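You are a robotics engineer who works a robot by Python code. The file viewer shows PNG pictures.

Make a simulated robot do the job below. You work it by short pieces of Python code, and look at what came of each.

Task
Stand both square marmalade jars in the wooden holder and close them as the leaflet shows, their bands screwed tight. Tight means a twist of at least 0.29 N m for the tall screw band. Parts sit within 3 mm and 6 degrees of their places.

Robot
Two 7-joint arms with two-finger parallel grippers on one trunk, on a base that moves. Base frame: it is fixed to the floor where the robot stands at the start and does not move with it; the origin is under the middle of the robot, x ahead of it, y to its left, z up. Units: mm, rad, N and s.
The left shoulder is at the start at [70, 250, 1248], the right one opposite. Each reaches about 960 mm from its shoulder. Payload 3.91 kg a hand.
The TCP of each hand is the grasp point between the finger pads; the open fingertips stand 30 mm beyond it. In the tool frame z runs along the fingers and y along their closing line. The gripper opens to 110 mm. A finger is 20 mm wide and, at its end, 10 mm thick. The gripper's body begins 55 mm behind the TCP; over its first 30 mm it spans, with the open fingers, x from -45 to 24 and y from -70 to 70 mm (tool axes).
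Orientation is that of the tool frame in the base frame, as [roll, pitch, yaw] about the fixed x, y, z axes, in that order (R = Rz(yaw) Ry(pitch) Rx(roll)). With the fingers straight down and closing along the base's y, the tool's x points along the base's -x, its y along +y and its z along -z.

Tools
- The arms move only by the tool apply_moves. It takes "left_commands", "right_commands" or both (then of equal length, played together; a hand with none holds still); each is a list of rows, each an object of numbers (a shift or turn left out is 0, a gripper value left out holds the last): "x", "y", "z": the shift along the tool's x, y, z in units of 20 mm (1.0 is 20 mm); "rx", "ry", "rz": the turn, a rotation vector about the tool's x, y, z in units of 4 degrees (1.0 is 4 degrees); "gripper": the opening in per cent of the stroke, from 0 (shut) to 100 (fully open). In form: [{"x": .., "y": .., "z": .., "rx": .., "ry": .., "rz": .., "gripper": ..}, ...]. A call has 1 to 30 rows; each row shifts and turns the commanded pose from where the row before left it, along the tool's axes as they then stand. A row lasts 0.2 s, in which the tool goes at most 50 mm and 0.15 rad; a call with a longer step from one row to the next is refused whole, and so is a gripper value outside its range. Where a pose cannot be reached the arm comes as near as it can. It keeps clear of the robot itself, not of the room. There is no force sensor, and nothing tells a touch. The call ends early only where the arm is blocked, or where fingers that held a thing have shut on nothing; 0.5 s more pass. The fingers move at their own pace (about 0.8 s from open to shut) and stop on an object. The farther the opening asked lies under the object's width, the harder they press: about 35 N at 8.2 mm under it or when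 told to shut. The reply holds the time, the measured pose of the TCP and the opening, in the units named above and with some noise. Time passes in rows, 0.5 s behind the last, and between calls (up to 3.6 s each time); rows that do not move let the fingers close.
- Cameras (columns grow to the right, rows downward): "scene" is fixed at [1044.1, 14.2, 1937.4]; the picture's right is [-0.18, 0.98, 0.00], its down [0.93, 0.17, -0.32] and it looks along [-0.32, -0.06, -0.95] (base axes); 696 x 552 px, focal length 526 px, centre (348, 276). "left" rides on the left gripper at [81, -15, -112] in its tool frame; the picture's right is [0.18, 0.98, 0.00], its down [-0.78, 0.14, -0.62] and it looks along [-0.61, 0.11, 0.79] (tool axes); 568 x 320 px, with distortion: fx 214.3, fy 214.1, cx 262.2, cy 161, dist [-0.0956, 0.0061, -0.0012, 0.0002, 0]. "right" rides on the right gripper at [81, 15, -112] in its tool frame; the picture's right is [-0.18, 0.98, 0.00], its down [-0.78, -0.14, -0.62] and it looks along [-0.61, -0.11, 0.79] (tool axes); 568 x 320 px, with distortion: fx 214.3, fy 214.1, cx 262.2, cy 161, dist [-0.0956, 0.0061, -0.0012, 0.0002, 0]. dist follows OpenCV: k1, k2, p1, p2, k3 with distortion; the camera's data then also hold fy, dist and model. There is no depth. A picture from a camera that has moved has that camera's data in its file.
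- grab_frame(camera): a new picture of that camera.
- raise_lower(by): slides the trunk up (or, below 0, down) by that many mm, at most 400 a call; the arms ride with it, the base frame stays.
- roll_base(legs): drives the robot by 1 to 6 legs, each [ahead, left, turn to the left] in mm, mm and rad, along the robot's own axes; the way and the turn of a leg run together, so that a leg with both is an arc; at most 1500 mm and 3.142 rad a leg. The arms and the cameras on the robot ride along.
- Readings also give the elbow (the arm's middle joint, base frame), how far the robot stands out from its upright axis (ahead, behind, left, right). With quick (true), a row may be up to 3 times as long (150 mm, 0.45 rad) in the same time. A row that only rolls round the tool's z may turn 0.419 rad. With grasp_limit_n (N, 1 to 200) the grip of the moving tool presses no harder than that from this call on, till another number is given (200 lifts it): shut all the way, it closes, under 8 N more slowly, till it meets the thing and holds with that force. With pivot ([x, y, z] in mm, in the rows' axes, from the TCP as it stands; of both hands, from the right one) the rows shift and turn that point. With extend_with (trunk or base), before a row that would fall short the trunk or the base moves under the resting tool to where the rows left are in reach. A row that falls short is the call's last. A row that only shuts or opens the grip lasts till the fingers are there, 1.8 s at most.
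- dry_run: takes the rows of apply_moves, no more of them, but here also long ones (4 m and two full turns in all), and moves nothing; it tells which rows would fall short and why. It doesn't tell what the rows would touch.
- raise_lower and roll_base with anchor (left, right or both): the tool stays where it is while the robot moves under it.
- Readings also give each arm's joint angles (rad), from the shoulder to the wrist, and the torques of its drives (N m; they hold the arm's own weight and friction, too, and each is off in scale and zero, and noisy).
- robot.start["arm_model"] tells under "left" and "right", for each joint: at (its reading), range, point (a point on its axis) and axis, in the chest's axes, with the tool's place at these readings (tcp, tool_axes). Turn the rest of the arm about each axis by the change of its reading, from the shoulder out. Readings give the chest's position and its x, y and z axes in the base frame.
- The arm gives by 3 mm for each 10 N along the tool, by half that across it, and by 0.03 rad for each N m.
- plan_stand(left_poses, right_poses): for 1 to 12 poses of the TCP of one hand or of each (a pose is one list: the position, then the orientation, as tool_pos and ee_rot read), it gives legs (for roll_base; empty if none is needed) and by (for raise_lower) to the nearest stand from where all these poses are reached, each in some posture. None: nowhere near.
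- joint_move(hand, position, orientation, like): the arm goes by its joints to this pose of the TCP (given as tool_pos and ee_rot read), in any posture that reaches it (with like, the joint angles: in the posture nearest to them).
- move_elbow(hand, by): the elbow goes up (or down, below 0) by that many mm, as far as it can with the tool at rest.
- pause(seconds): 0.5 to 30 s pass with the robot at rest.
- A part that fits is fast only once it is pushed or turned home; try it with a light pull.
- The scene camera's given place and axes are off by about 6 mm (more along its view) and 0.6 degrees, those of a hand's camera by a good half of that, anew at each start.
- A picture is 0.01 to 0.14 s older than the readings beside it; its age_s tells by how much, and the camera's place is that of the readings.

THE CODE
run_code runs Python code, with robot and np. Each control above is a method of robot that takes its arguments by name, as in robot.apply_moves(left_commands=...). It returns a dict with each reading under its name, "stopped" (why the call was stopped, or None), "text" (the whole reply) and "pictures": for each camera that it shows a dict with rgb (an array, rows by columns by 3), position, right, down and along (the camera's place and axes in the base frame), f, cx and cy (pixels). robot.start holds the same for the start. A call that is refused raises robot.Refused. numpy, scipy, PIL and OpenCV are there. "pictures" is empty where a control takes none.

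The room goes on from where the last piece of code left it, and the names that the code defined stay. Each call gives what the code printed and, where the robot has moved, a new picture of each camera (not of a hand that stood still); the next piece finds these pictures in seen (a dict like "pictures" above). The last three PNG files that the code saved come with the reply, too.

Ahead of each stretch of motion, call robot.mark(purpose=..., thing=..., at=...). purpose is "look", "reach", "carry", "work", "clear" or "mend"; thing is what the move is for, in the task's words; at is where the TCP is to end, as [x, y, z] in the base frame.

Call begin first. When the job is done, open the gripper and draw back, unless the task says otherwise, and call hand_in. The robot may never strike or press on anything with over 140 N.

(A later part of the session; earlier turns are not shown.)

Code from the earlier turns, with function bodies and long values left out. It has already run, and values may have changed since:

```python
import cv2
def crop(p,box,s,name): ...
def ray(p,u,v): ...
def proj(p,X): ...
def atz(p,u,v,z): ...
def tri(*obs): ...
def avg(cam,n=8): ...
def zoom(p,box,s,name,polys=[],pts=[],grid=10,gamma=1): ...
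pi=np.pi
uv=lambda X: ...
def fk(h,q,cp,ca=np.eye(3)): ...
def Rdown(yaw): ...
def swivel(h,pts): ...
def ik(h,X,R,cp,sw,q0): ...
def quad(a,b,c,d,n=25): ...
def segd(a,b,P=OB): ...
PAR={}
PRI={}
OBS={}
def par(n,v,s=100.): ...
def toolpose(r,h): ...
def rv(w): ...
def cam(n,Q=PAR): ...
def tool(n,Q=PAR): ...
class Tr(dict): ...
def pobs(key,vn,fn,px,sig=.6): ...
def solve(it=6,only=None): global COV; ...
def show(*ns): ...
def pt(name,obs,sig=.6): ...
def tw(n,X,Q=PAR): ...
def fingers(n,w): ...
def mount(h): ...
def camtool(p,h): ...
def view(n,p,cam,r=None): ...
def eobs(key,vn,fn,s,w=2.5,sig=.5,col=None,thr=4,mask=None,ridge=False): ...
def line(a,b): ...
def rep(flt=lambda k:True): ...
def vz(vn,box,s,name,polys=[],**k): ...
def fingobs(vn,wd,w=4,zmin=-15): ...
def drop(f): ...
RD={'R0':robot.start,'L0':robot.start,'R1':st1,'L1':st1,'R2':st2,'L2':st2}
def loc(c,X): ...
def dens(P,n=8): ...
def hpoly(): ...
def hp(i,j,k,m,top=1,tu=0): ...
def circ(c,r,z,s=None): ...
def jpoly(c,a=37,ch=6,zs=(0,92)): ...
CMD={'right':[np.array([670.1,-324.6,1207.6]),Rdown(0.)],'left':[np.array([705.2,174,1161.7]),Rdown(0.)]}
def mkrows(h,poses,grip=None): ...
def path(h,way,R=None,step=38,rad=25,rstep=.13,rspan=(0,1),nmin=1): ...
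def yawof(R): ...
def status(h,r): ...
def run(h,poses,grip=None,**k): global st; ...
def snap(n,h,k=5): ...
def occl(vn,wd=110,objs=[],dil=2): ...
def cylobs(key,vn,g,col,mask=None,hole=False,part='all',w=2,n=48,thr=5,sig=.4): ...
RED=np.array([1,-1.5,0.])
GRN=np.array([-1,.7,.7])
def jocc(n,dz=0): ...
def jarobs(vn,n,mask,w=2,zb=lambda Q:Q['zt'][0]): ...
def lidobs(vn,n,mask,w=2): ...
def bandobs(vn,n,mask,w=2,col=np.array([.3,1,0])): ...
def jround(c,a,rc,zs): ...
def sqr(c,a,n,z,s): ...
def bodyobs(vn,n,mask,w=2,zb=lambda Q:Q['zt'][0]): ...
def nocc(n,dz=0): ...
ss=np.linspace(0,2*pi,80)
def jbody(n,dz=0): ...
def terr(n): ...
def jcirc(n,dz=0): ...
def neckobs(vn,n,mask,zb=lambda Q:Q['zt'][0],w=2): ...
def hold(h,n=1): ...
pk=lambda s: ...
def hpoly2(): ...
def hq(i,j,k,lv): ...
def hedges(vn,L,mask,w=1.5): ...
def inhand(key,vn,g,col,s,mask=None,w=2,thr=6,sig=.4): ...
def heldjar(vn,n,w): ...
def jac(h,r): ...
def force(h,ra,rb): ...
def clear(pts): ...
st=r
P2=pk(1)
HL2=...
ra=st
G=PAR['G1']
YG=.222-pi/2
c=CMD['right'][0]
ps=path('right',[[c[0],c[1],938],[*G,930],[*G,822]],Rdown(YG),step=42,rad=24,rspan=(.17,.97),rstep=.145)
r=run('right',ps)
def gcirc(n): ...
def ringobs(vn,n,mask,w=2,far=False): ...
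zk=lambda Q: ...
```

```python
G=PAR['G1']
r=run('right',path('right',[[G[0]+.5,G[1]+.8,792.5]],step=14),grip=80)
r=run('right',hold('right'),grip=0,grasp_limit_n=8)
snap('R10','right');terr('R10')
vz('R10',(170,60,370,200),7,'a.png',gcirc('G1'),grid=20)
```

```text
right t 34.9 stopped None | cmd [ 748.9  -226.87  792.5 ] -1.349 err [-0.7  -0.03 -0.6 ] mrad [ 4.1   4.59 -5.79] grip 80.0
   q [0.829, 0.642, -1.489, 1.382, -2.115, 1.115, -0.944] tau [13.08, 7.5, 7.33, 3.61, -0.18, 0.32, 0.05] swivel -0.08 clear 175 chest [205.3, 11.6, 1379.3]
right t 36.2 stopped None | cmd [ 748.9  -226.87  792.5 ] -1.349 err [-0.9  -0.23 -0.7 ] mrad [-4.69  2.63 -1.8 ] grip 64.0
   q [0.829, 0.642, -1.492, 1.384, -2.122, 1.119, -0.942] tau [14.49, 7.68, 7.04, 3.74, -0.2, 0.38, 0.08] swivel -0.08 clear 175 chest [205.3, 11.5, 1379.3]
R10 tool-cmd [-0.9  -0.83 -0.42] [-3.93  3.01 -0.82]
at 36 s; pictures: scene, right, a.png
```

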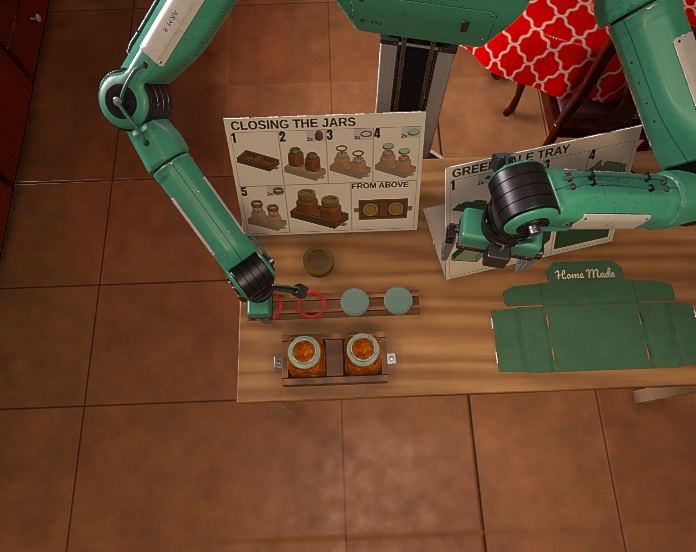

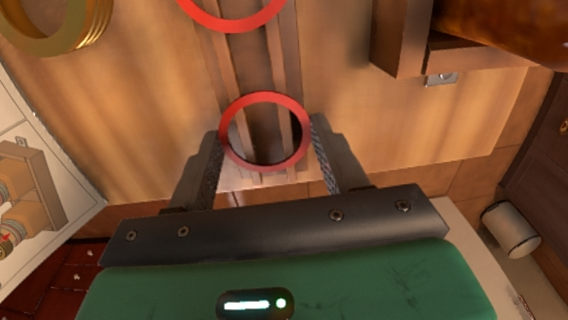

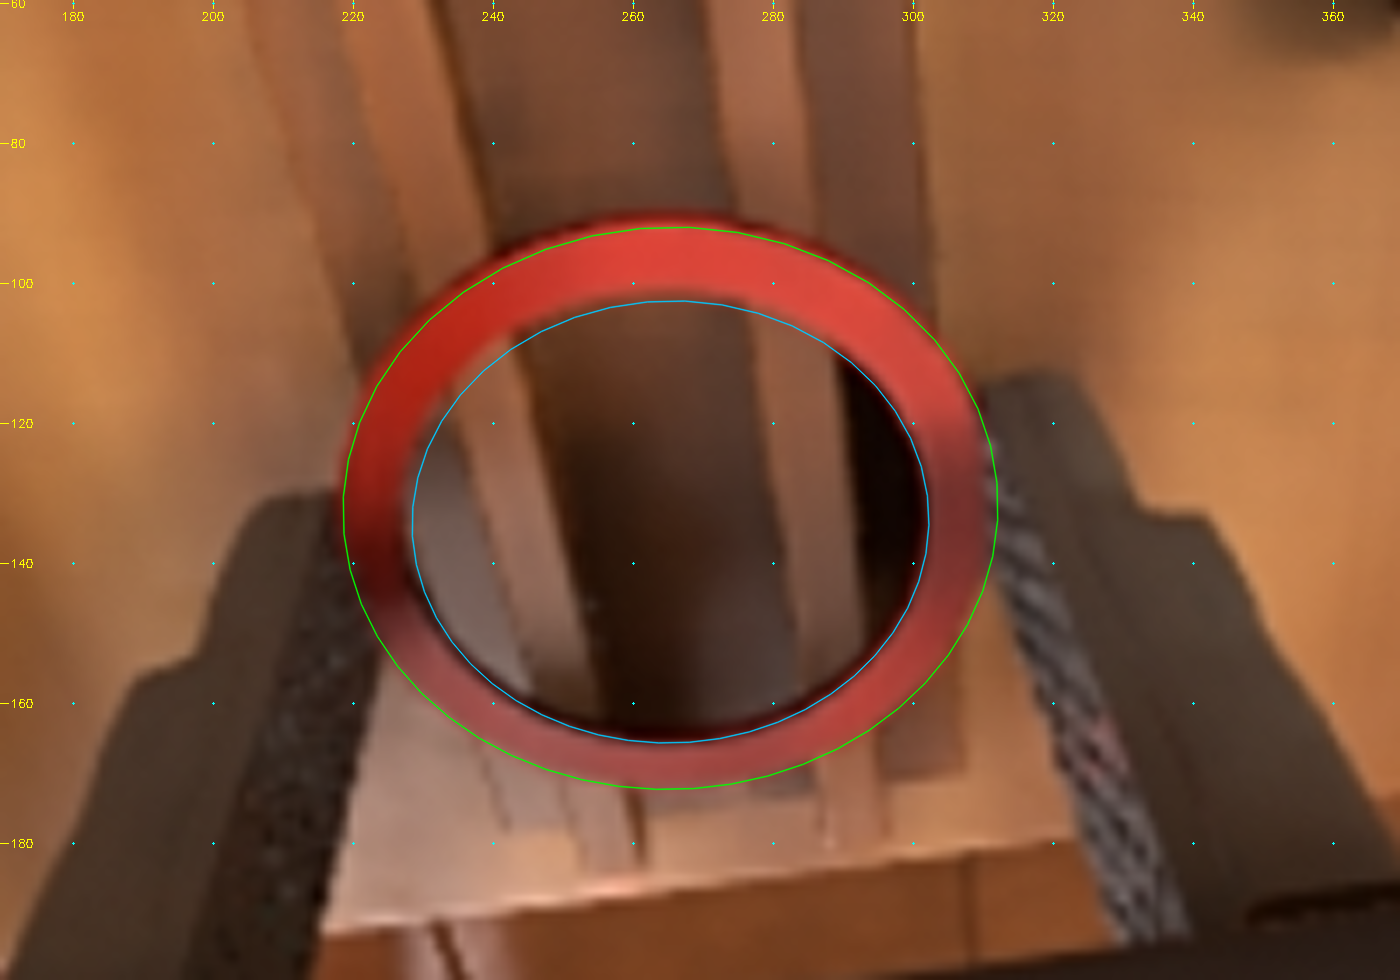

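```python
K=PAR['K1'];robot.mark(purpose='carry',thing='first rubber ring',at=[float(K[0]),float(K[1]),898])
c=CMD['right'][0]
r=run('right',path('right',[[c[0],c[1],932],[K[0]+.5,K[1],930],[K[0]+.5,K[1],910]],step=40,rad=55))
snap('R11','right');terr('R11')
vz('R11',(170,60,370,200),7,'a.png',jcirc('K1',PAR['Hp'][2]),grid=20)
```

```text
right t 38.7 stopped None | cmd [ 856.11 -111.01  910.  ] -1.349 err [ 0.99 -0.49 -0.7 ] mrad [-4.69  2.62  0.2 ] grip 64.0
   q [1.051, 0.374, -1.429, 1.204, -2.011, 1.351, -0.948] tau [17.02, 1.71, 8.09, 3.44, -0.23, 0.28, 0.05] swivel -0.23 clear 237 chest [205.7, 11.8, 1379.3]
R11 tool-cmd [ 0.45 -1.3  -0.55] [-5.46  2.79  1.21]
at 39 s; pictures: scene, right, a.png
```

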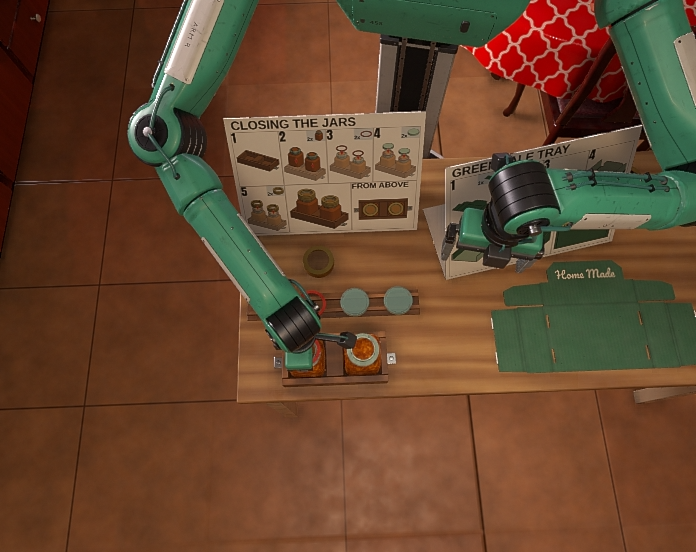

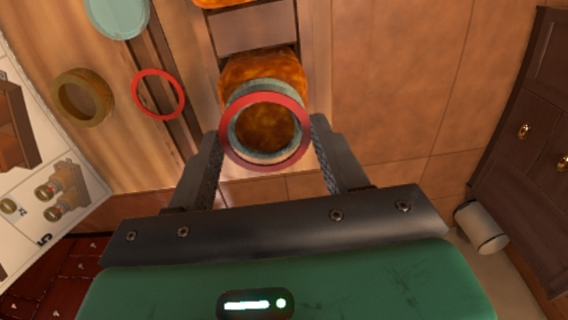

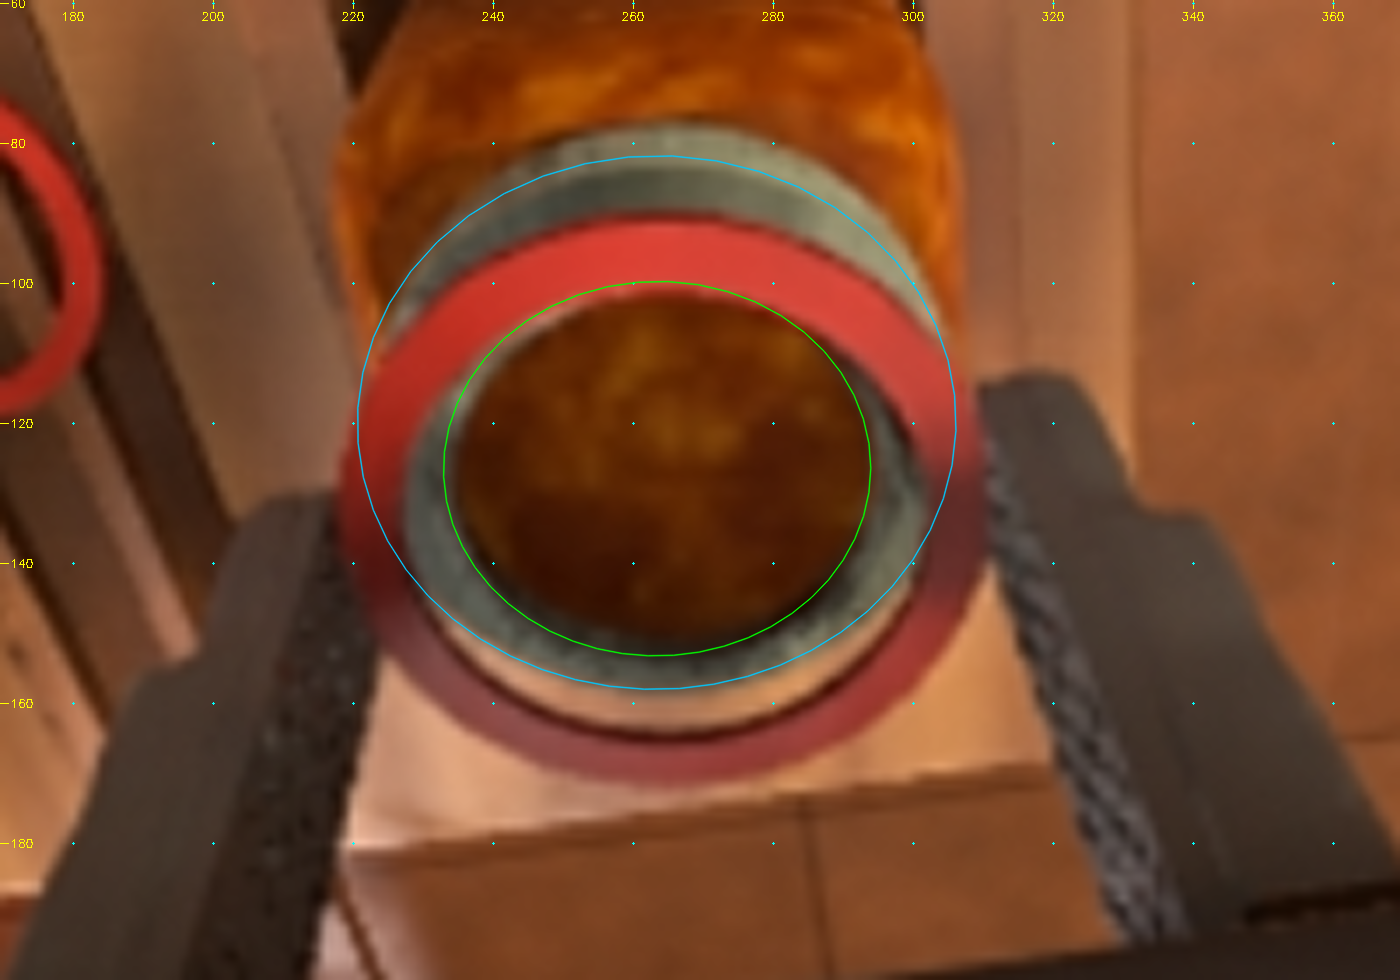

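```python
par('Gt',[32.6,27],1)
def tcirc(vn,g,s,Q=PAR):
    x,y,r,z=g;return tw(vn,np.c_[x+r*np.cos(s),y-r*np.sin(s),z+0*s],Q)
def heldring(vn,n,w):
    sn=np.linspace(-1.1,1.1,14);sf=pi+np.linspace(-.9,.9,14)
    go=lambda Q:(*Q[n][:2],Q['Gt'][0],Q[n][2]);gi=lambda Q:(*Q[n][:2],Q['Gt'][1],Q[n][2])
    inhand(n+'on',vn,go,[-1,0,0],sn*.7,None,w);inhand(n+'in',vn,gi,[1,-.7,0],sn,None,w)
    inhand(n+'of',vn,go,[0,1,0],sf,None,w);inhand(n+'if',vn,gi,[1,0,0],sf,None,w)
def ringmask(vn,n):
    c=cam(vn);m=np.zeros(c['rgb'].shape[:2],np.uint8);x,y,z=PAR[n]
    for r_ in np.arange(26,34,.5):
        for dz in(0,2.7):cv2.polylines(m,[np.round(proj(c,tcirc(vn,(x,y,r_,z+dz),ss))).astype(np.int32)],True,1,2)
    return lambda px:m[np.round(px[:,1]).astype(int),np.round(px[:,0]).astype(int)]==0
def seatobs(vn,n,m,w):
    g=lambda Q:(*Q[n][:2],Q['Jd'][3],zk(Q)+Q['Jd'][4],zk(Q)+Q['Jd'][4])
    cylobs(n+'sn',vn,g,[1,1,1],m,part='near',w=w,thr=8,n=64)
    cylobs(n+'s',vn,g,-GRN,m,part='far',w=w,thr=8,n=64)
    cylobs(n+'m',vn,lambda Q:(*Q[n][:2],Q['Jd'][0],zk(Q)+Q['Jd'][1],zk(Q)+Q['Jd'][1]),[0,1,1],m,w=w,thr=8)
t,R=tool('R10');zr=t[2]-(PAR['zt'][0]+PAR['Gd'][2]+PAR['Gd'][3]);print(zr)
par('IG1',[0,0,zr],[5,5,.7])
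for w in(3,2,1.5):
    heldring('R11','IG1',w);seatobs('R11','K1',ringmask('R11','IG1'),w);ringobs('R11','G2',None,w);lidobs('R11','L1',None,w);ringobs('R10','G2',None,w);solve(3)
show('m_right','IG1','Gt','K1','Jd','zt','Hp');rep(lambda k:k[1]=='R11');terr('R11');print(tw('R11',PAR['IG1']),'seat',zk(PAR)+PAR['Jd'][4])
x,y,z=PAR['IG1']
vz('R11',(200,70,330,180),10,'a.png',jcirc('K1',PAR['Hp'][2])+[tcirc('R11',(x,y,r_,z),ss) for r_ in PAR['Gt']],grid=20)
```

```text
24.16947466792044
m_right [-2.27 -2.07  5.35 -3.05  3.31  3.71] +- [0.11 0.26 0.52 0.75 0.62 0.57]
IG1 [ 0.44  0.03 24.11] +- [0.48 0.14 0.68]
Gt [33.18 26.91] +- [0.23 0.19]
K1 [ 856.02 -111.4     0.22] +- [0.29 0.27 0.05]
Jd [ 22.8  115.68   5.11  32.89 108.74] +- [0.06 0.65 0.24 0.07 0.65]
zt [752.09] +- [0.8]
Hp [38.54 42.17  7.01  2.99] +- [0.39 0.09 0.3  0.55]
IG1on/R11 n13 -0.04~0.36; IG1in/R11 n14 0.07~0.18; IG1of/R11 n14 0.07~0.22; IG1if/R11 n14 -0.10~0.20; K1sn/R11 n13 0.07~0.19; K1s/R11 n15 0.16~0.33; K1m/R11 n33 -0.05~0.35; G2o/R11 n48 0.17~0.15; G2i/R11 n48 -0.10~0.38; L1o/R11 n26 -0.04~0.36
R11 tool-cmd [-0.17 -0.3  -0.04] [-4.96  3.35  1.67]
[[ 855.8  -111.    885.85]] seat 867.8368178995711
at 39 s; pictures: a.png
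```

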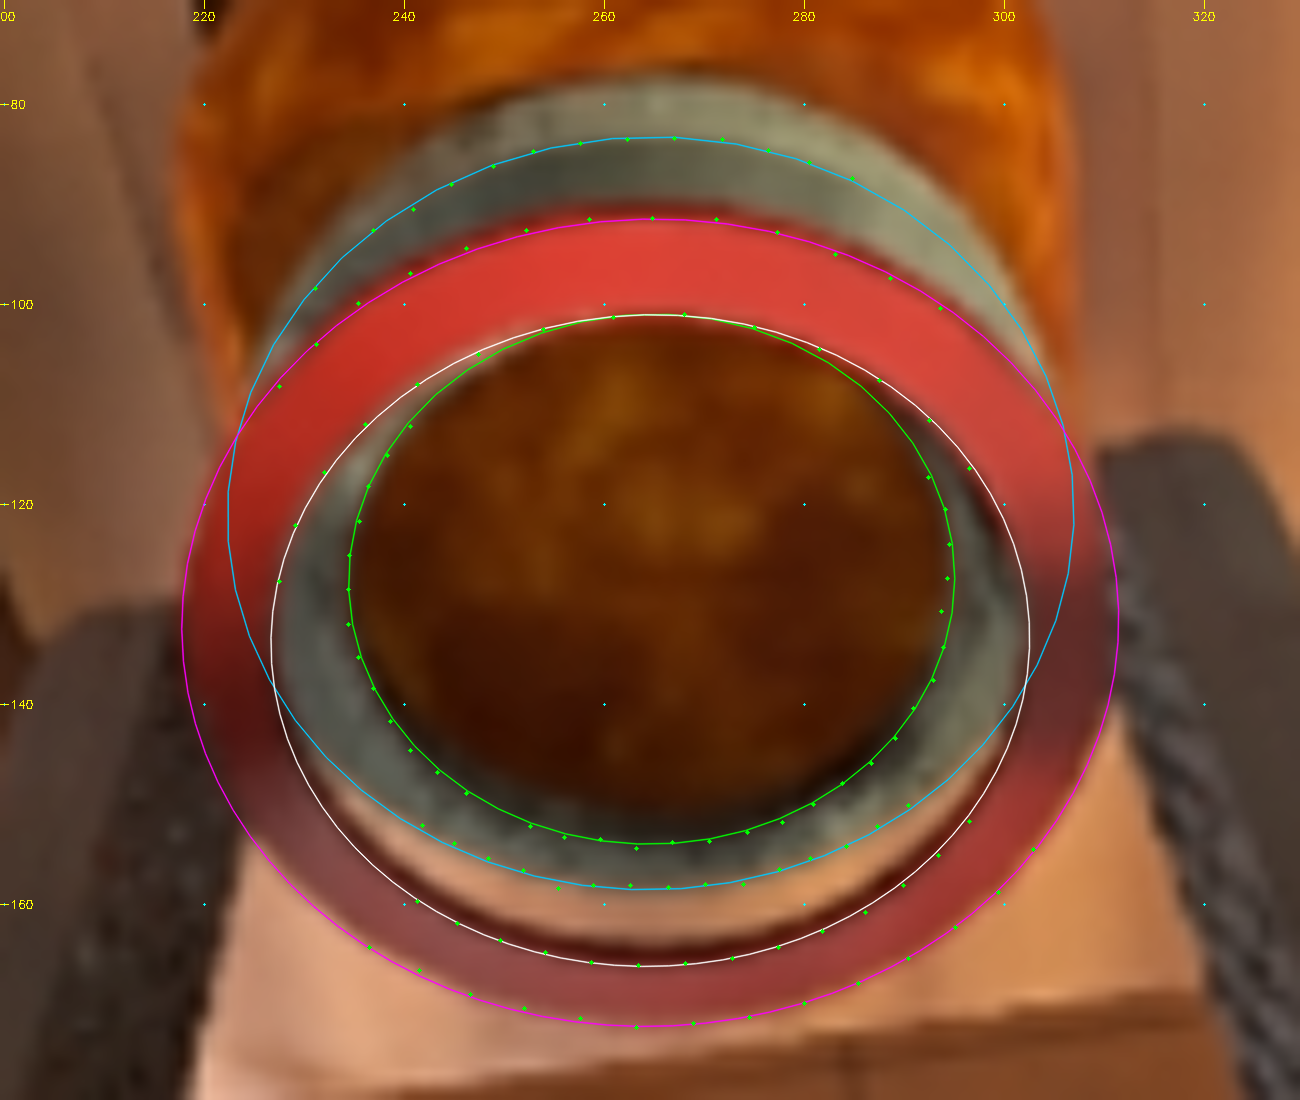

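```python
ra=st;c=CMD['right'][0]
r=run('right',path('right',[[c[0]+.2,c[1]-.3,896]],step=6));print(force('right',ra,r))
snap('R12','right',3)
robot.mark(purpose='clear',thing='first rubber ring',at=[float(c[0]),float(c[1]),930])
r=run('right',hold('right'),grip=80)
snap('R13','right');terr('R13')
def seated(n): 
    z=zk(PAR)+PAR['Jd'][4]+PAR['Gd'][3];return [circ(PAR[n],r_,z) for r_ in PAR['Gt']]
vz('R12',(200,70,330,190),8,'a.png',jcirc('K1',PAR['Hp'][2])[:1]+seated('K1'),grid=20)
vz('R13',(200,70,330,190),8,'b.png',jcirc('K1',PAR['Hp'][2])[:1]+seated('K1'),grid=20)
```

```text
right t 39.7 stopped None | cmd [ 856.31 -111.31  896.  ] -1.349 err [ 2.49 -1.59  1.7 ] mrad [-4.03 -0.3  -0.8 ] grip 64.0
   q [1.037, 0.363, -1.435, 1.175, -2.018, 1.326, -0.96] tau [16.04, 0.51, 7.04, 2.6, -0.01, 0.28, 0.01] swivel -0.22 clear 232 chest [203.8, 11.4, 1378.6]
[-0.16 -0.66  2.92]
right t 40.6 stopped None | cmd [ 856.31 -111.31  896.  ] -1.349 err [ 0.89 -1.19  0.3 ] mrad [-0.89 -0.62  0.2 ] grip 80.0
   q [1.035, 0.367, -1.435, 1.176, -2.016, 1.323, -0.962] tau [17.87, 1.27, 7.63, 3.16, 0.0, 0.27, -0.03] swivel -0.22 clear 231 chest [204.2, 11.5, 1378.5]
R13 tool-cmd [ 0.2  -1.36 -0.07] [-0.86 -0.04  0.25]
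at 41 s; pictures: scene, right, a.png, b.png
```

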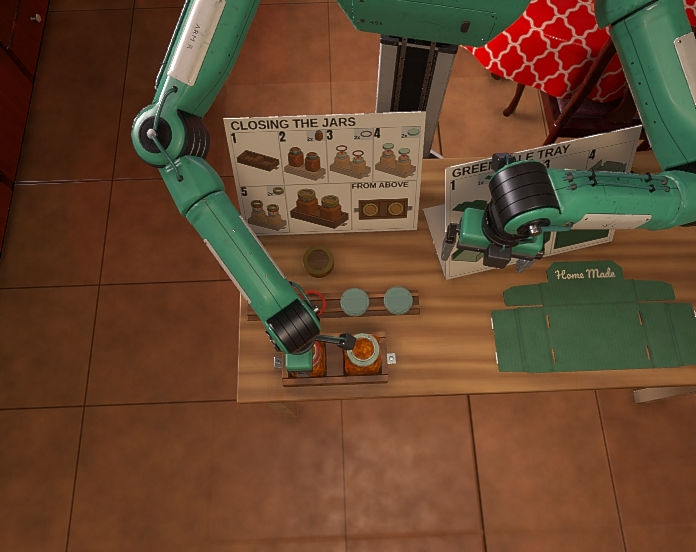

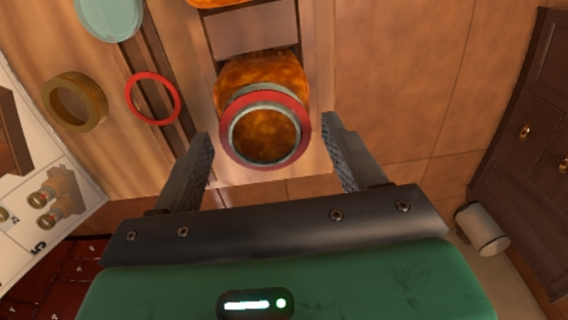

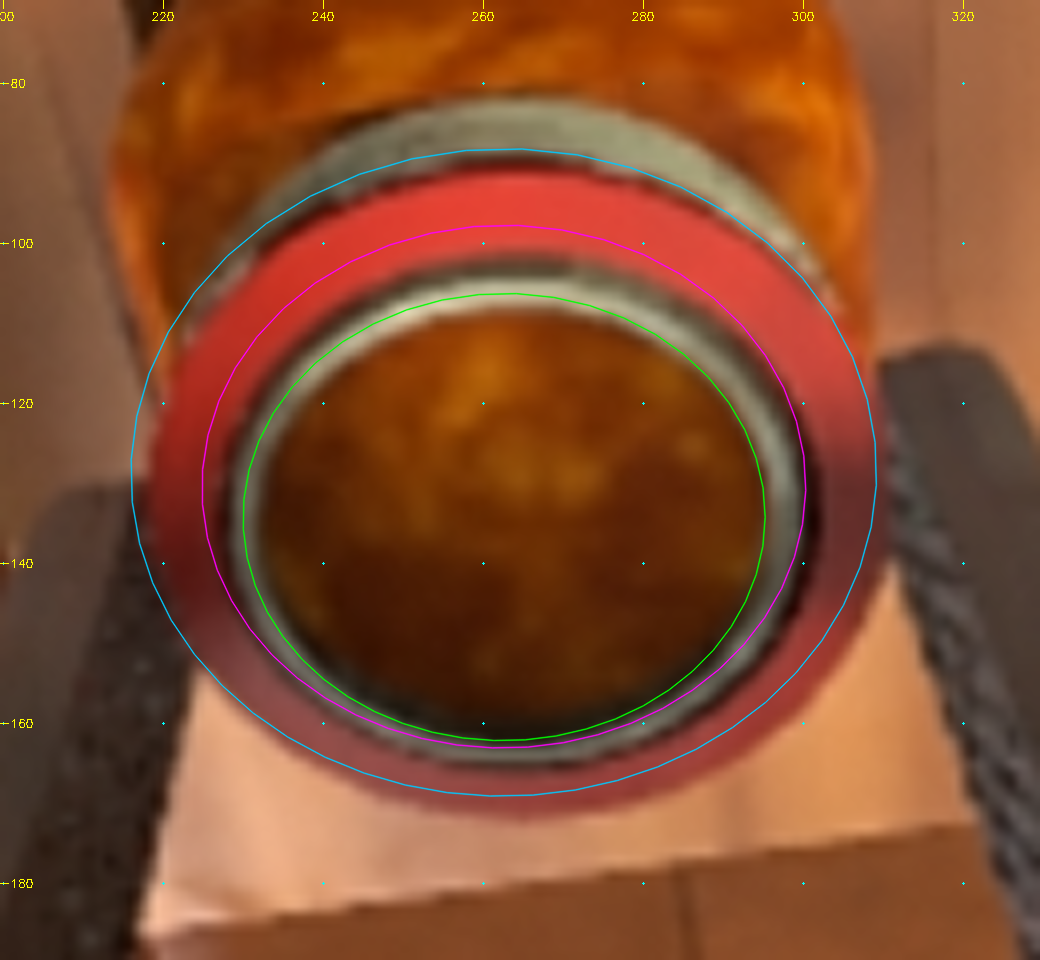

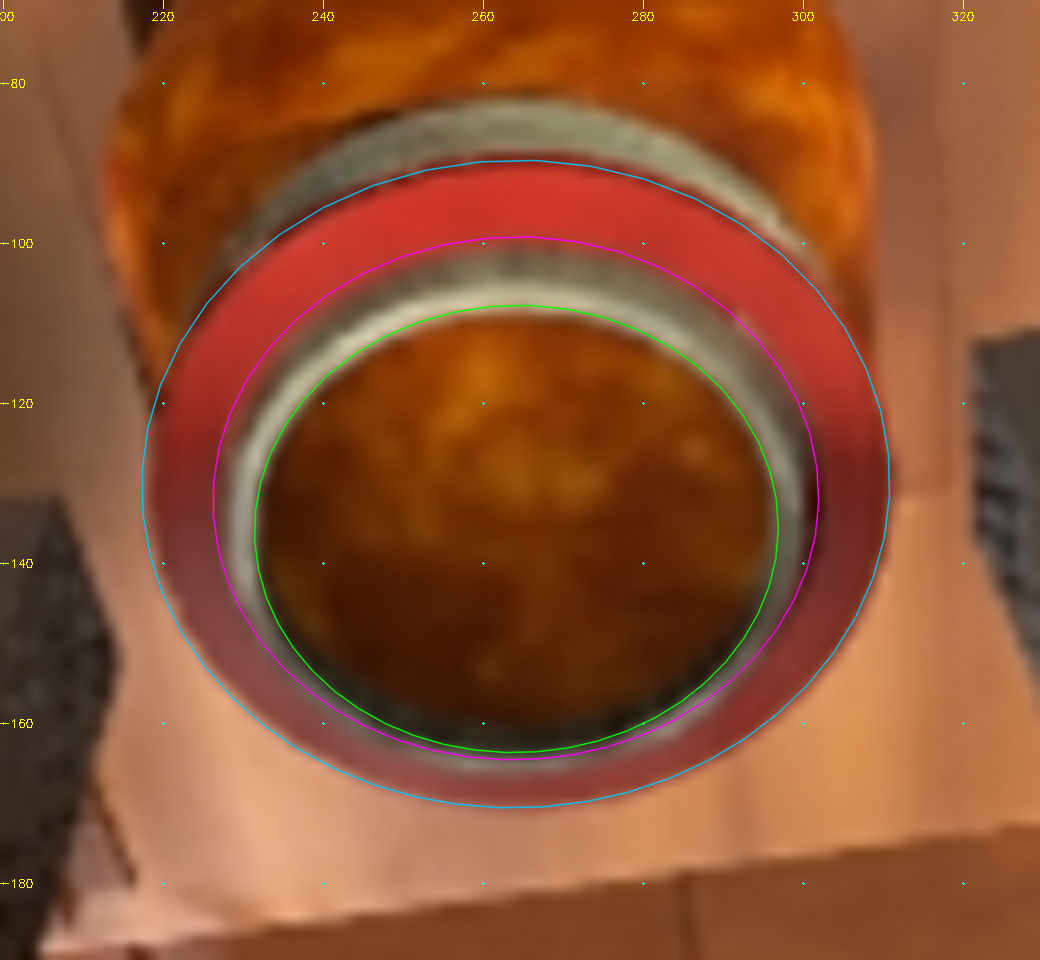

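```python
G=PAR['G2'];robot.mark(purpose='reach',thing='second rubber ring',at=[float(G[0]),float(G[1]),793])
c=CMD['right'][0]
r=run('right',path('right',[[c[0],c[1],930],[G[0]+.5,G[1]+.6,930],[G[0]+.5,G[1]+.6,792.8]],step=40,rad=50))
r=run('right',hold('right'),grip=0,grasp_limit_n=8)
assert 60<r['right_gripper_width']<69
snap('R14','right',3)
K=PAR['K2'];robot.mark(purpose='carry',thing='second rubber ring',at=[float(K[0]),float(K[1]),897])
c=CMD['right'][0]
r=run('right',path('right',[[c[0],c[1],935],[K[0],K[1]+.3,930],[K[0],K[1]+.3,910]],step=40,rad=55))
snap('R15','right');terr('R15')
t,R=tool('R14');zr=t[2]-(PAR['zt'][0]+PAR['Gd'][2]+PAR['Gd'][3]);print(zr)
par('IG2',[0,0,zr],[5,5,.7])
for w in(3,2,1.5):
    heldring('R15','IG2',w);seatobs('R15','K2',ringmask('R15','IG2'),w);lidobs('R15','L1',occl('R15',64),w);lidobs('R15','L2',None,w);lidobs('R14','L1',None,w);solve(3)
show('IG2','K2','L1','L2','Ld');rep(lambda k:k[1]=='R15');terr('R15');print(tw('R15',PAR['IG2']),'seat',zk(PAR)+PAR['Jd'][4])
x,y,z=PAR['IG2']
vz('R15',(200,70,330,180),8,'a.png',jcirc('K2',PAR['Hp'][2])+[tcirc('R15',(x,y,r_,z),ss) for r_ in PAR['Gt']],grid=20)
```

```text
right t 43.0 stopped None | cmd [ 727.04 -129.49  792.8 ] -1.349 err [ 1.06 -1.11 -0.1 ] mrad [-0.89 -0.62  0.2 ] grip 80.0
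   q [0.834, 0.497, -1.536, 1.415, -2.194, 1.178, -0.759] tau [13.86, 3.2, 7.16, 4.93, -0.21, 0.35, 0.09] swivel -0.18 clear 162 chest [204.0, 11.3, 1378.5]
right t 44.6 stopped None | cmd [ 727.04 -129.49  792.8 ] -1.349 err [ 1.06 -1.01  0.3 ] mrad [-0.89 -0.62  0.2 ] grip 63.8
   q [0.834, 0.497, -1.536, 1.415, -2.194, 1.178, -0.757] tau [14.57, 2.29, 6.84, 3.83, 0.04, 0.28, 0.03] swivel -0.18 clear 162 chest [203.9, 11.2, 1378.5]
right t 47.8 stopped None | cmd [828.9    6.22 910.  ] -1.349 err [ 1.4  -1.22  0.9 ] mrad [-0.89 -0.62  0.2 ] grip 63.9
   q [1.049, 0.176, -1.464, 1.154, -2.051, 1.374, -0.794] tau [17.62, -2.14, 7.94, 3.82, -0.17, 0.34, 0.03] swivel -0.29 clear 243 chest [204.5, 12.3, 1379.2]
R15 tool-cmd [ 1.07 -1.83  0.27] [-0.72  0.51 -0.19]
25.617355681926483
IG2 [-0.52 -0.14 25.54] +- [0.4  0.14 0.53]
K2 [828.9    5.5    0.22] +- [0.31 0.3  0.05]
L1 [704.85 -32.8 ] +- [0.24 0.22]
L2 [682.6   64.93] +- [0.29 0.26]
Ld [32.71 10.67] +- [0.1  0.29]
IG2on/R15 n14 0.09~0.39; IG2in/R15 n14 -0.05~0.30; IG2of/R15 n3 -0.56~0.17; IG2if/R15 n14 0.14~0.15; K2sn/R15 n8 -0.18~0.51; K2s/R15 n14 -0.25~0.20; K2m/R15 n23 -0.03~0.34; L1o/R15 n46 -0.06~0.38; L2o/R15 n36 -0.14~0.41
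R15 tool-cmd [ 0.61 -1.43 -0.2 ] [-0.34  1.32  0.16]
[[829.45   4.25 884.26]] seat 868.0845427885972
at 48 s; pictures: scene, right, a.png
```

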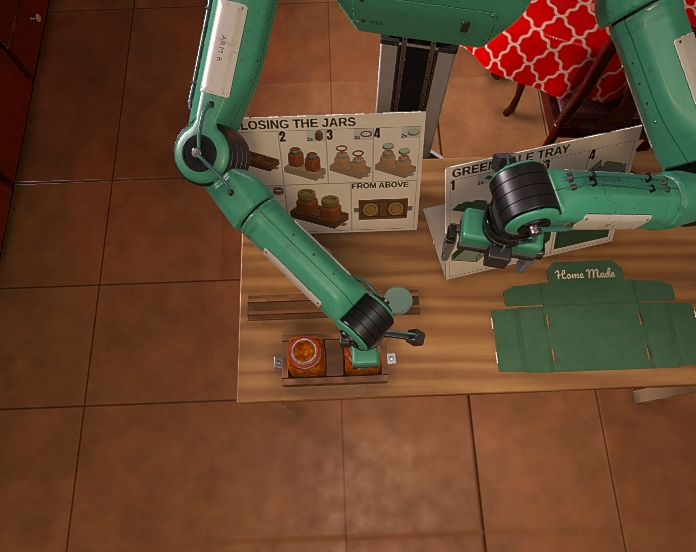

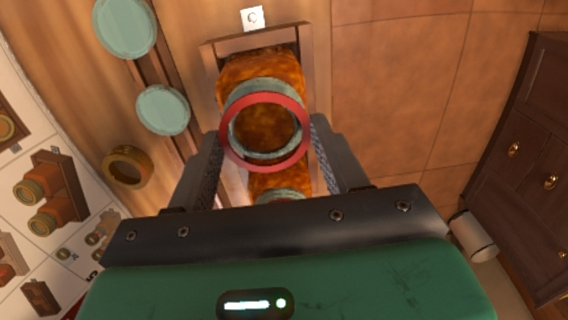

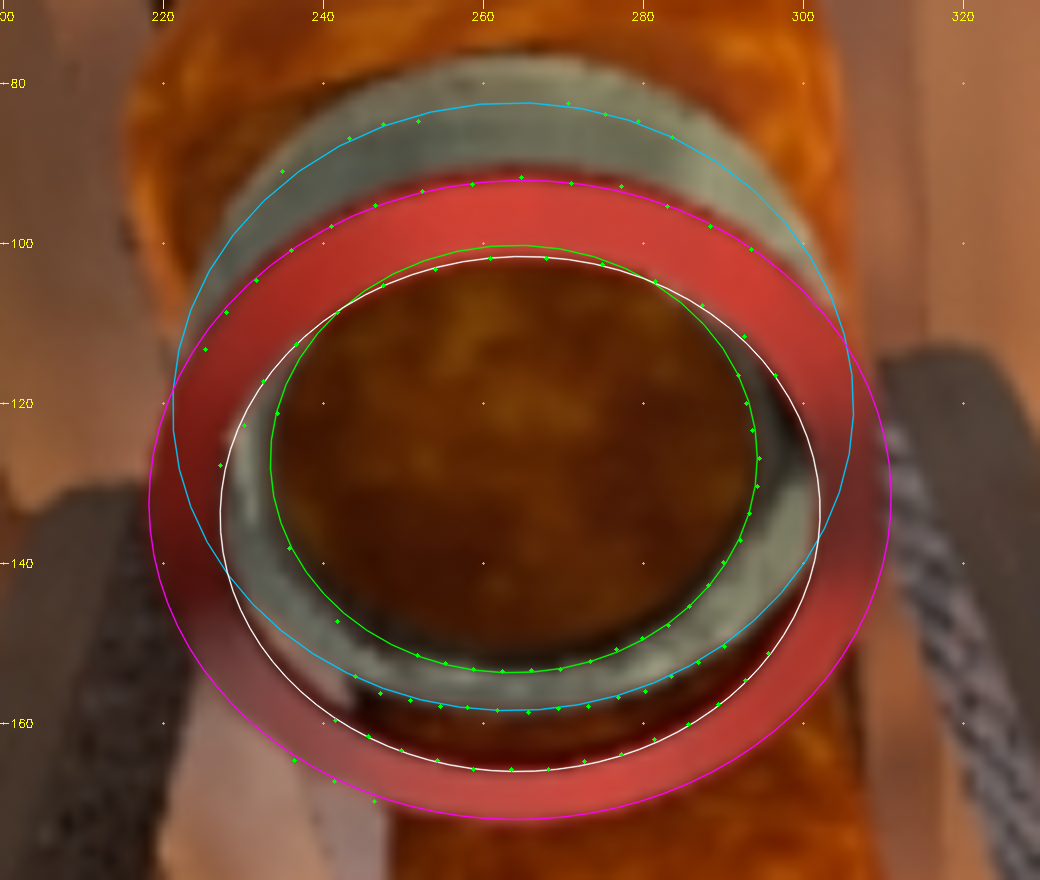

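```python
ra=st;c=CMD['right'][0]
r=run('right',path('right',[[c[0]-.5,c[1]+1.2,906],[c[0]-.5,c[1]+1.2,897]],step=6));print(force('right',ra,r))
robot.mark(purpose='clear',thing='second rubber ring',at=[float(c[0]),float(c[1]),930])
r=run('right',hold('right'),grip=80)
snap('R16','right');terr('R16');snap('S16','scene')
vz('R16',(200,70,330,190),7,'a.png',jcirc('K2',PAR['Hp'][2])[:1]+seated('K2'),grid=20)
zoom(cam('R16'),(70,0,210,150),8,'b.png',grid=20)
zoom(cam('R13'),(0,130,120,250),9,'c.png',grid=0)
```

```text
right t 48.7 stopped None | cmd [828.4    7.42 897.  ] -1.349 err [ 0.9  -2.12  0.1 ] mrad [-0.62 -1.77  0.2 ] grip 63.9
   q [1.037, 0.166, -1.471, 1.127, -2.056, 1.353, -0.805] tau [15.83, -2.35, 6.54, 4.11, 0.21, 0.46, 0.0] swivel -0.29 clear 240 chest [204.4, 12.3, 1379.3]
[ 2.05 -0.29  2.12]
right t 49.8 stopped None | cmd [828.4    7.42 897.  ] -1.349 err [ 0.9  -1.02 -0.8 ] mrad [-0.89 -0.62  0.2 ] grip 80.3
   q [1.035, 0.166, -1.473, 1.127, -2.058, 1.353, -0.803] tau [17.17, -1.7, 7.21, 3.11, -0.08, 0.24, -0.05] swivel -0.29 clear 239 chest [204.5, 12.4, 1379.2]
R16 tool-cmd [ 0.72 -2.08 -0.28] [-0.77  1.33  0.41]
at 50 s; pictures: scene, right, a.png, b.png, c.png
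```

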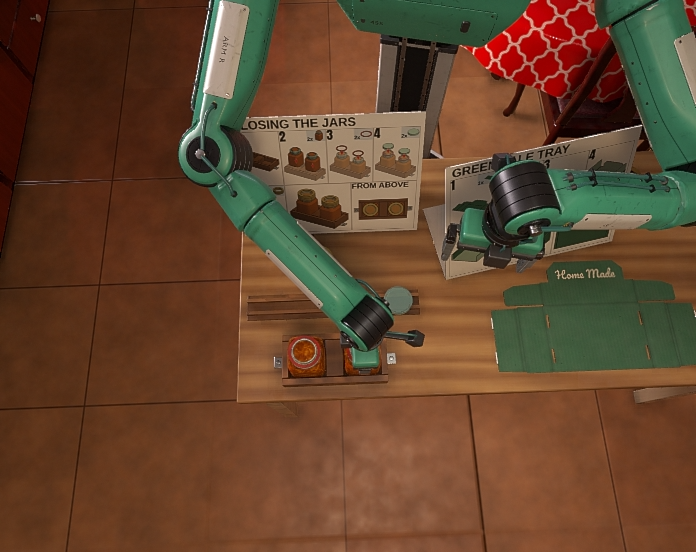

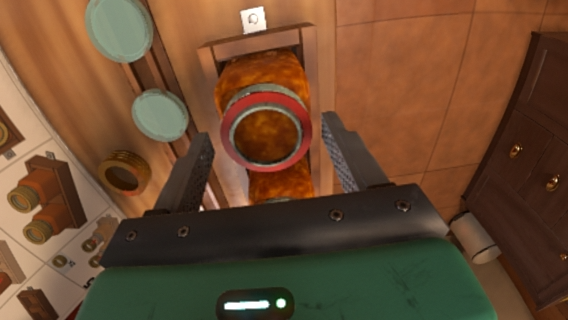

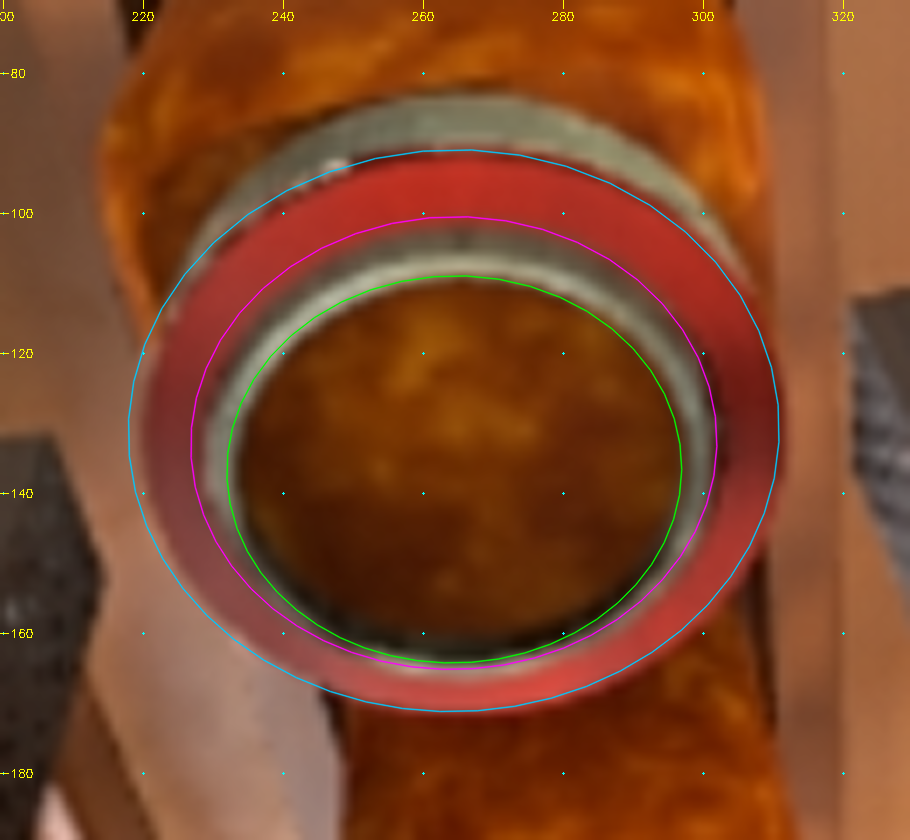

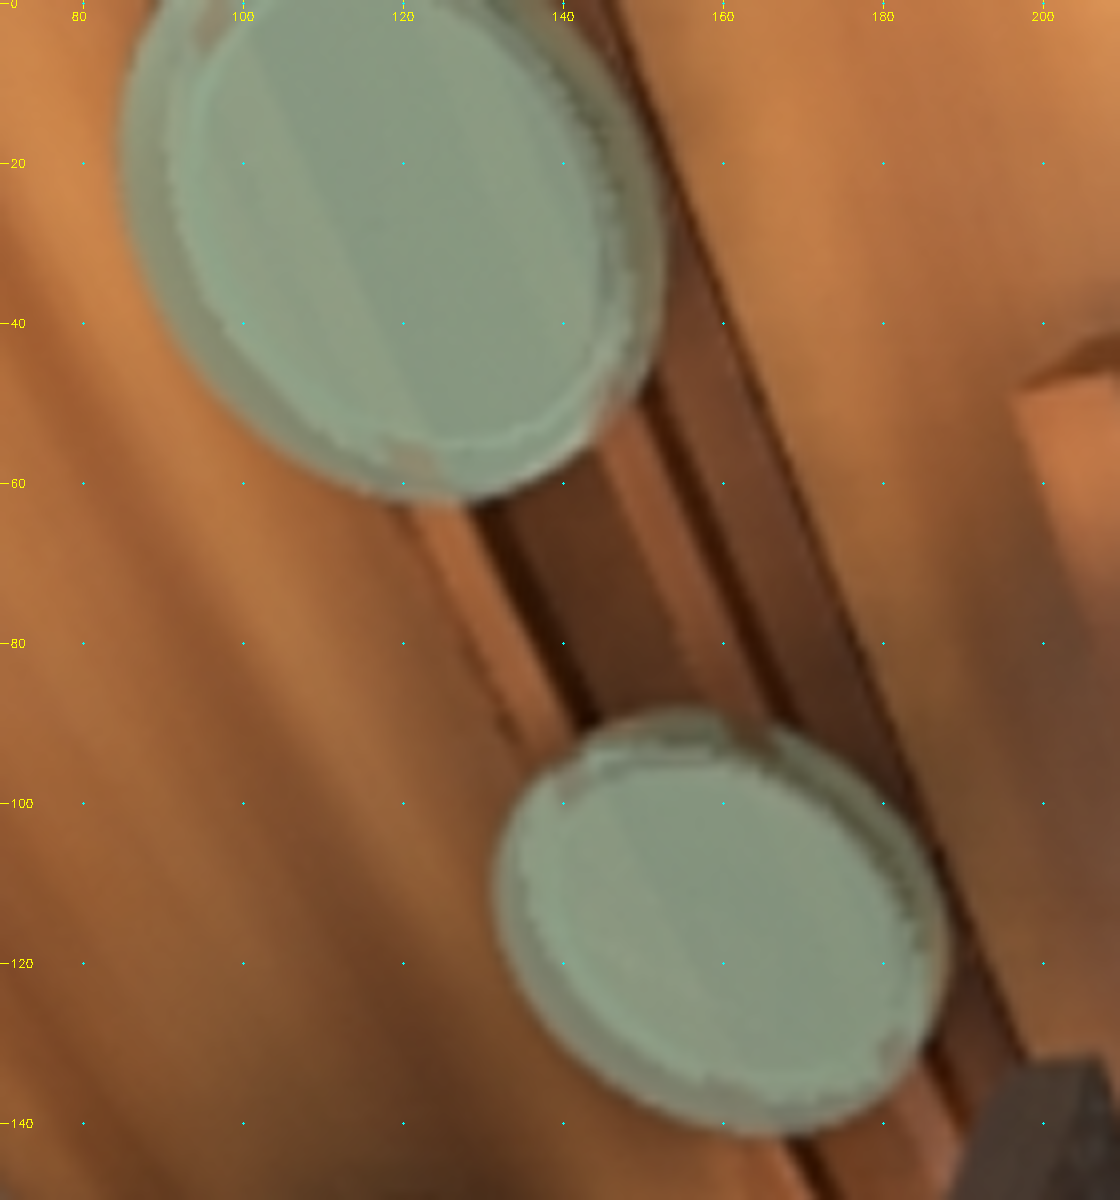

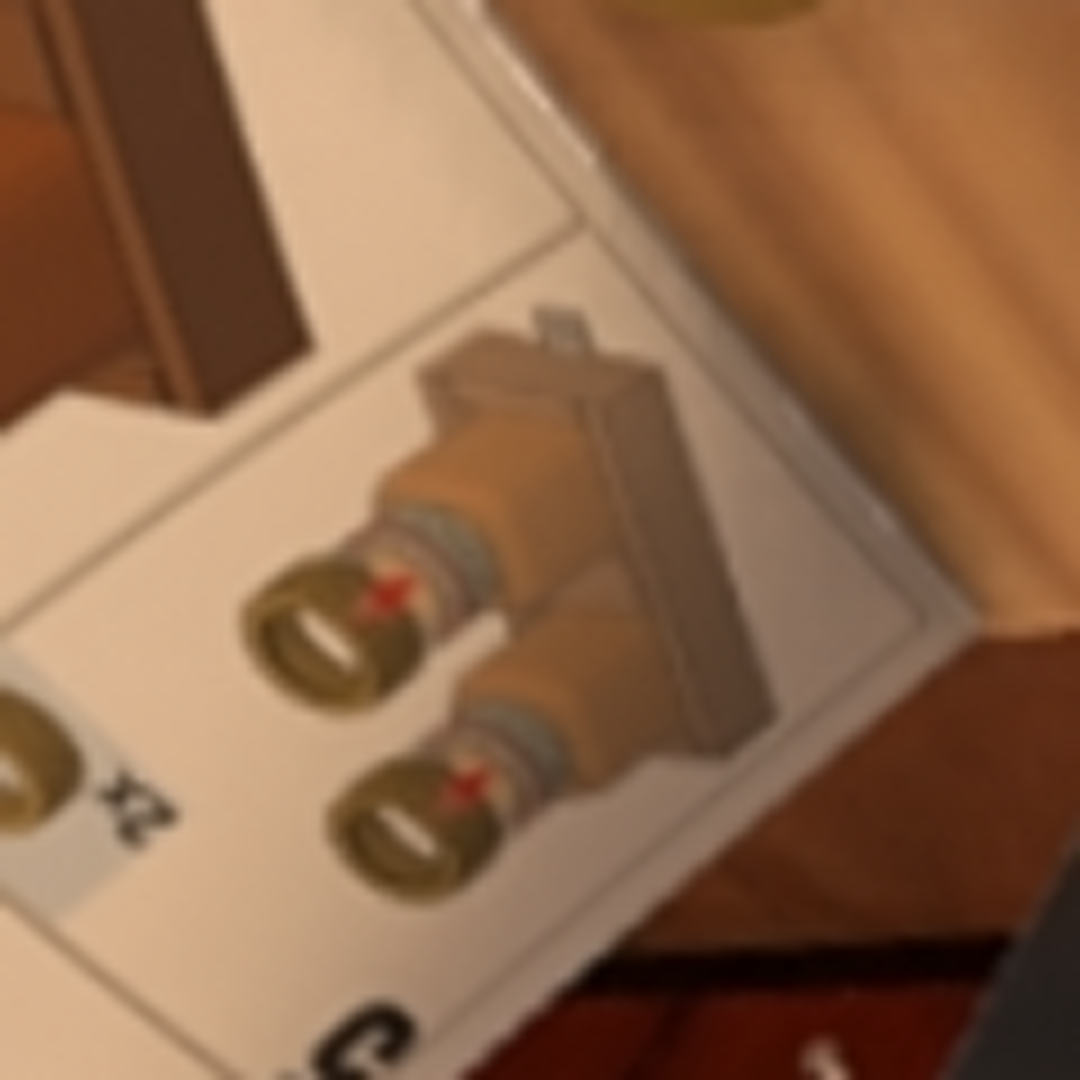

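```python
CMD['right'][0]=CMD['right'][0]+[.6,-1.2,0]
G=PAR['L1'];robot.mark(purpose='reach',thing='first glass lid',at=[float(G[0]),float(G[1]),795.5])
c=CMD['right'][0]
r=run('right',path('right',[[c[0],c[1],930],[G[0],G[1],930],[G[0],G[1],795.8]],step=40,rad=50),grip=82)
r=run('right',hold('right'),grip=0,grasp_limit_n=12)
assert 60<r['right_gripper_width']<69
snap('R17','right',4)
K=PAR['K1'];robot.mark(purpose='carry',thing='first glass lid',at=[float(K[0]),float(K[1]),901])
c=CMD['right'][0]
r=run('right',path('right',[[c[0],c[1],940],[K[0],K[1],935],[K[0],K[1],916]],step=40,rad=55))
snap('R18','right');terr('R18')
t,R=tool('R17');zr=t[2]-(PAR['zt'][0]+PAR['Gd'][2]);print(zr)
par('IL1',[0,0,zr],[5,5,.6])
def heldlid(vn,n,w):
    inhand(n+'on',vn,lambda Q:(*Q[n][:2],Q['Ld'][0],Q[n][2]),-GRN,np.linspace(-1.1,.9,14),None,w)
    inhand(n+'of',vn,lambda Q:(*Q[n][:2],Q['Ld'][0],Q[n][2]-Q['Ld'][1]),-GRN,pi+np.linspace(-1.5,1.5,24),None,w)
def lidpoly(vn,n):
    x,y,z=PAR[n];return [tcirc(vn,(x,y,PAR['Ld'][0],zz),ss) for zz in(z,z-PAR['Ld'][1])]
for w in(3,2,1.5):
    heldlid('R17','IL1',w);solve(2)
show('IL1','Ld');print(tw('R18',PAR['IL1']),PAR['K1'])
vz('R17',(200,70,330,190),7,'a.png',lidpoly('R17','IL1'),grid=20)
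vz('R18',(190,0,340,190),7,'b.png',lidpoly('R18','IL1')+seated('K1')+hpoly2()[2:],grid=20)
```

```text
right t 52.2 stopped None | cmd [704.85 -32.8  795.8 ] -1.349 err [-0.05 -0.8  -0.2 ] mrad [-2.3   1.11  0.2 ] grip 83.3
   q [0.84, 0.326, -1.58, 1.389, -2.238, 1.236, -0.609] tau [14.34, 0.0, 7.36, 4.85, -0.17, 0.37, 0.12] swivel -0.28 clear 162 chest [206.1, 12.9, 1378.4]
right t 54.0 stopped None | cmd [704.85 -32.8  795.8 ] -1.349 err [ 0.25 -0.6   0.3 ] mrad [-1.86 -0.84  0.2 ] grip 65.2
   q [0.841, 0.325, -1.58, 1.389, -2.238, 1.236, -0.607] tau [13.6, -1.44, 6.46, 4.11, 0.06, 0.34, 0.05] swivel -0.28 clear 163 chest [205.7, 13.0, 1378.5]
right t 56.6 stopped None | cmd [ 856.12 -111.47  916.  ] -1.349 err [ 1.38 -0.23  0.7 ] mrad [-2.3   1.11  2.2 ] grip 65.2
   q [1.07, 0.382, -1.45, 1.216, -1.988, 1.347, -0.941] tau [17.05, 1.29, 8.12, 3.37, -0.17, 0.2, 0.05] swivel -0.20 clear 243 chest [206.6, 12.6, 1378.4]
R18 tool-cmd [0.45 0.27 0.48] [-2.8   1.72  0.79]
30.857568857604633
IL1 [ 1.29  0.06 30.74] +- [0.27 0.14 0.45]
Ld [32.71 10.72] +- [0.1  0.28]
[[ 856.3  -110.02  885.74]] [ 856.13 -111.48    0.22]
at 57 s; pictures: scene, right, a.png, b.png
```

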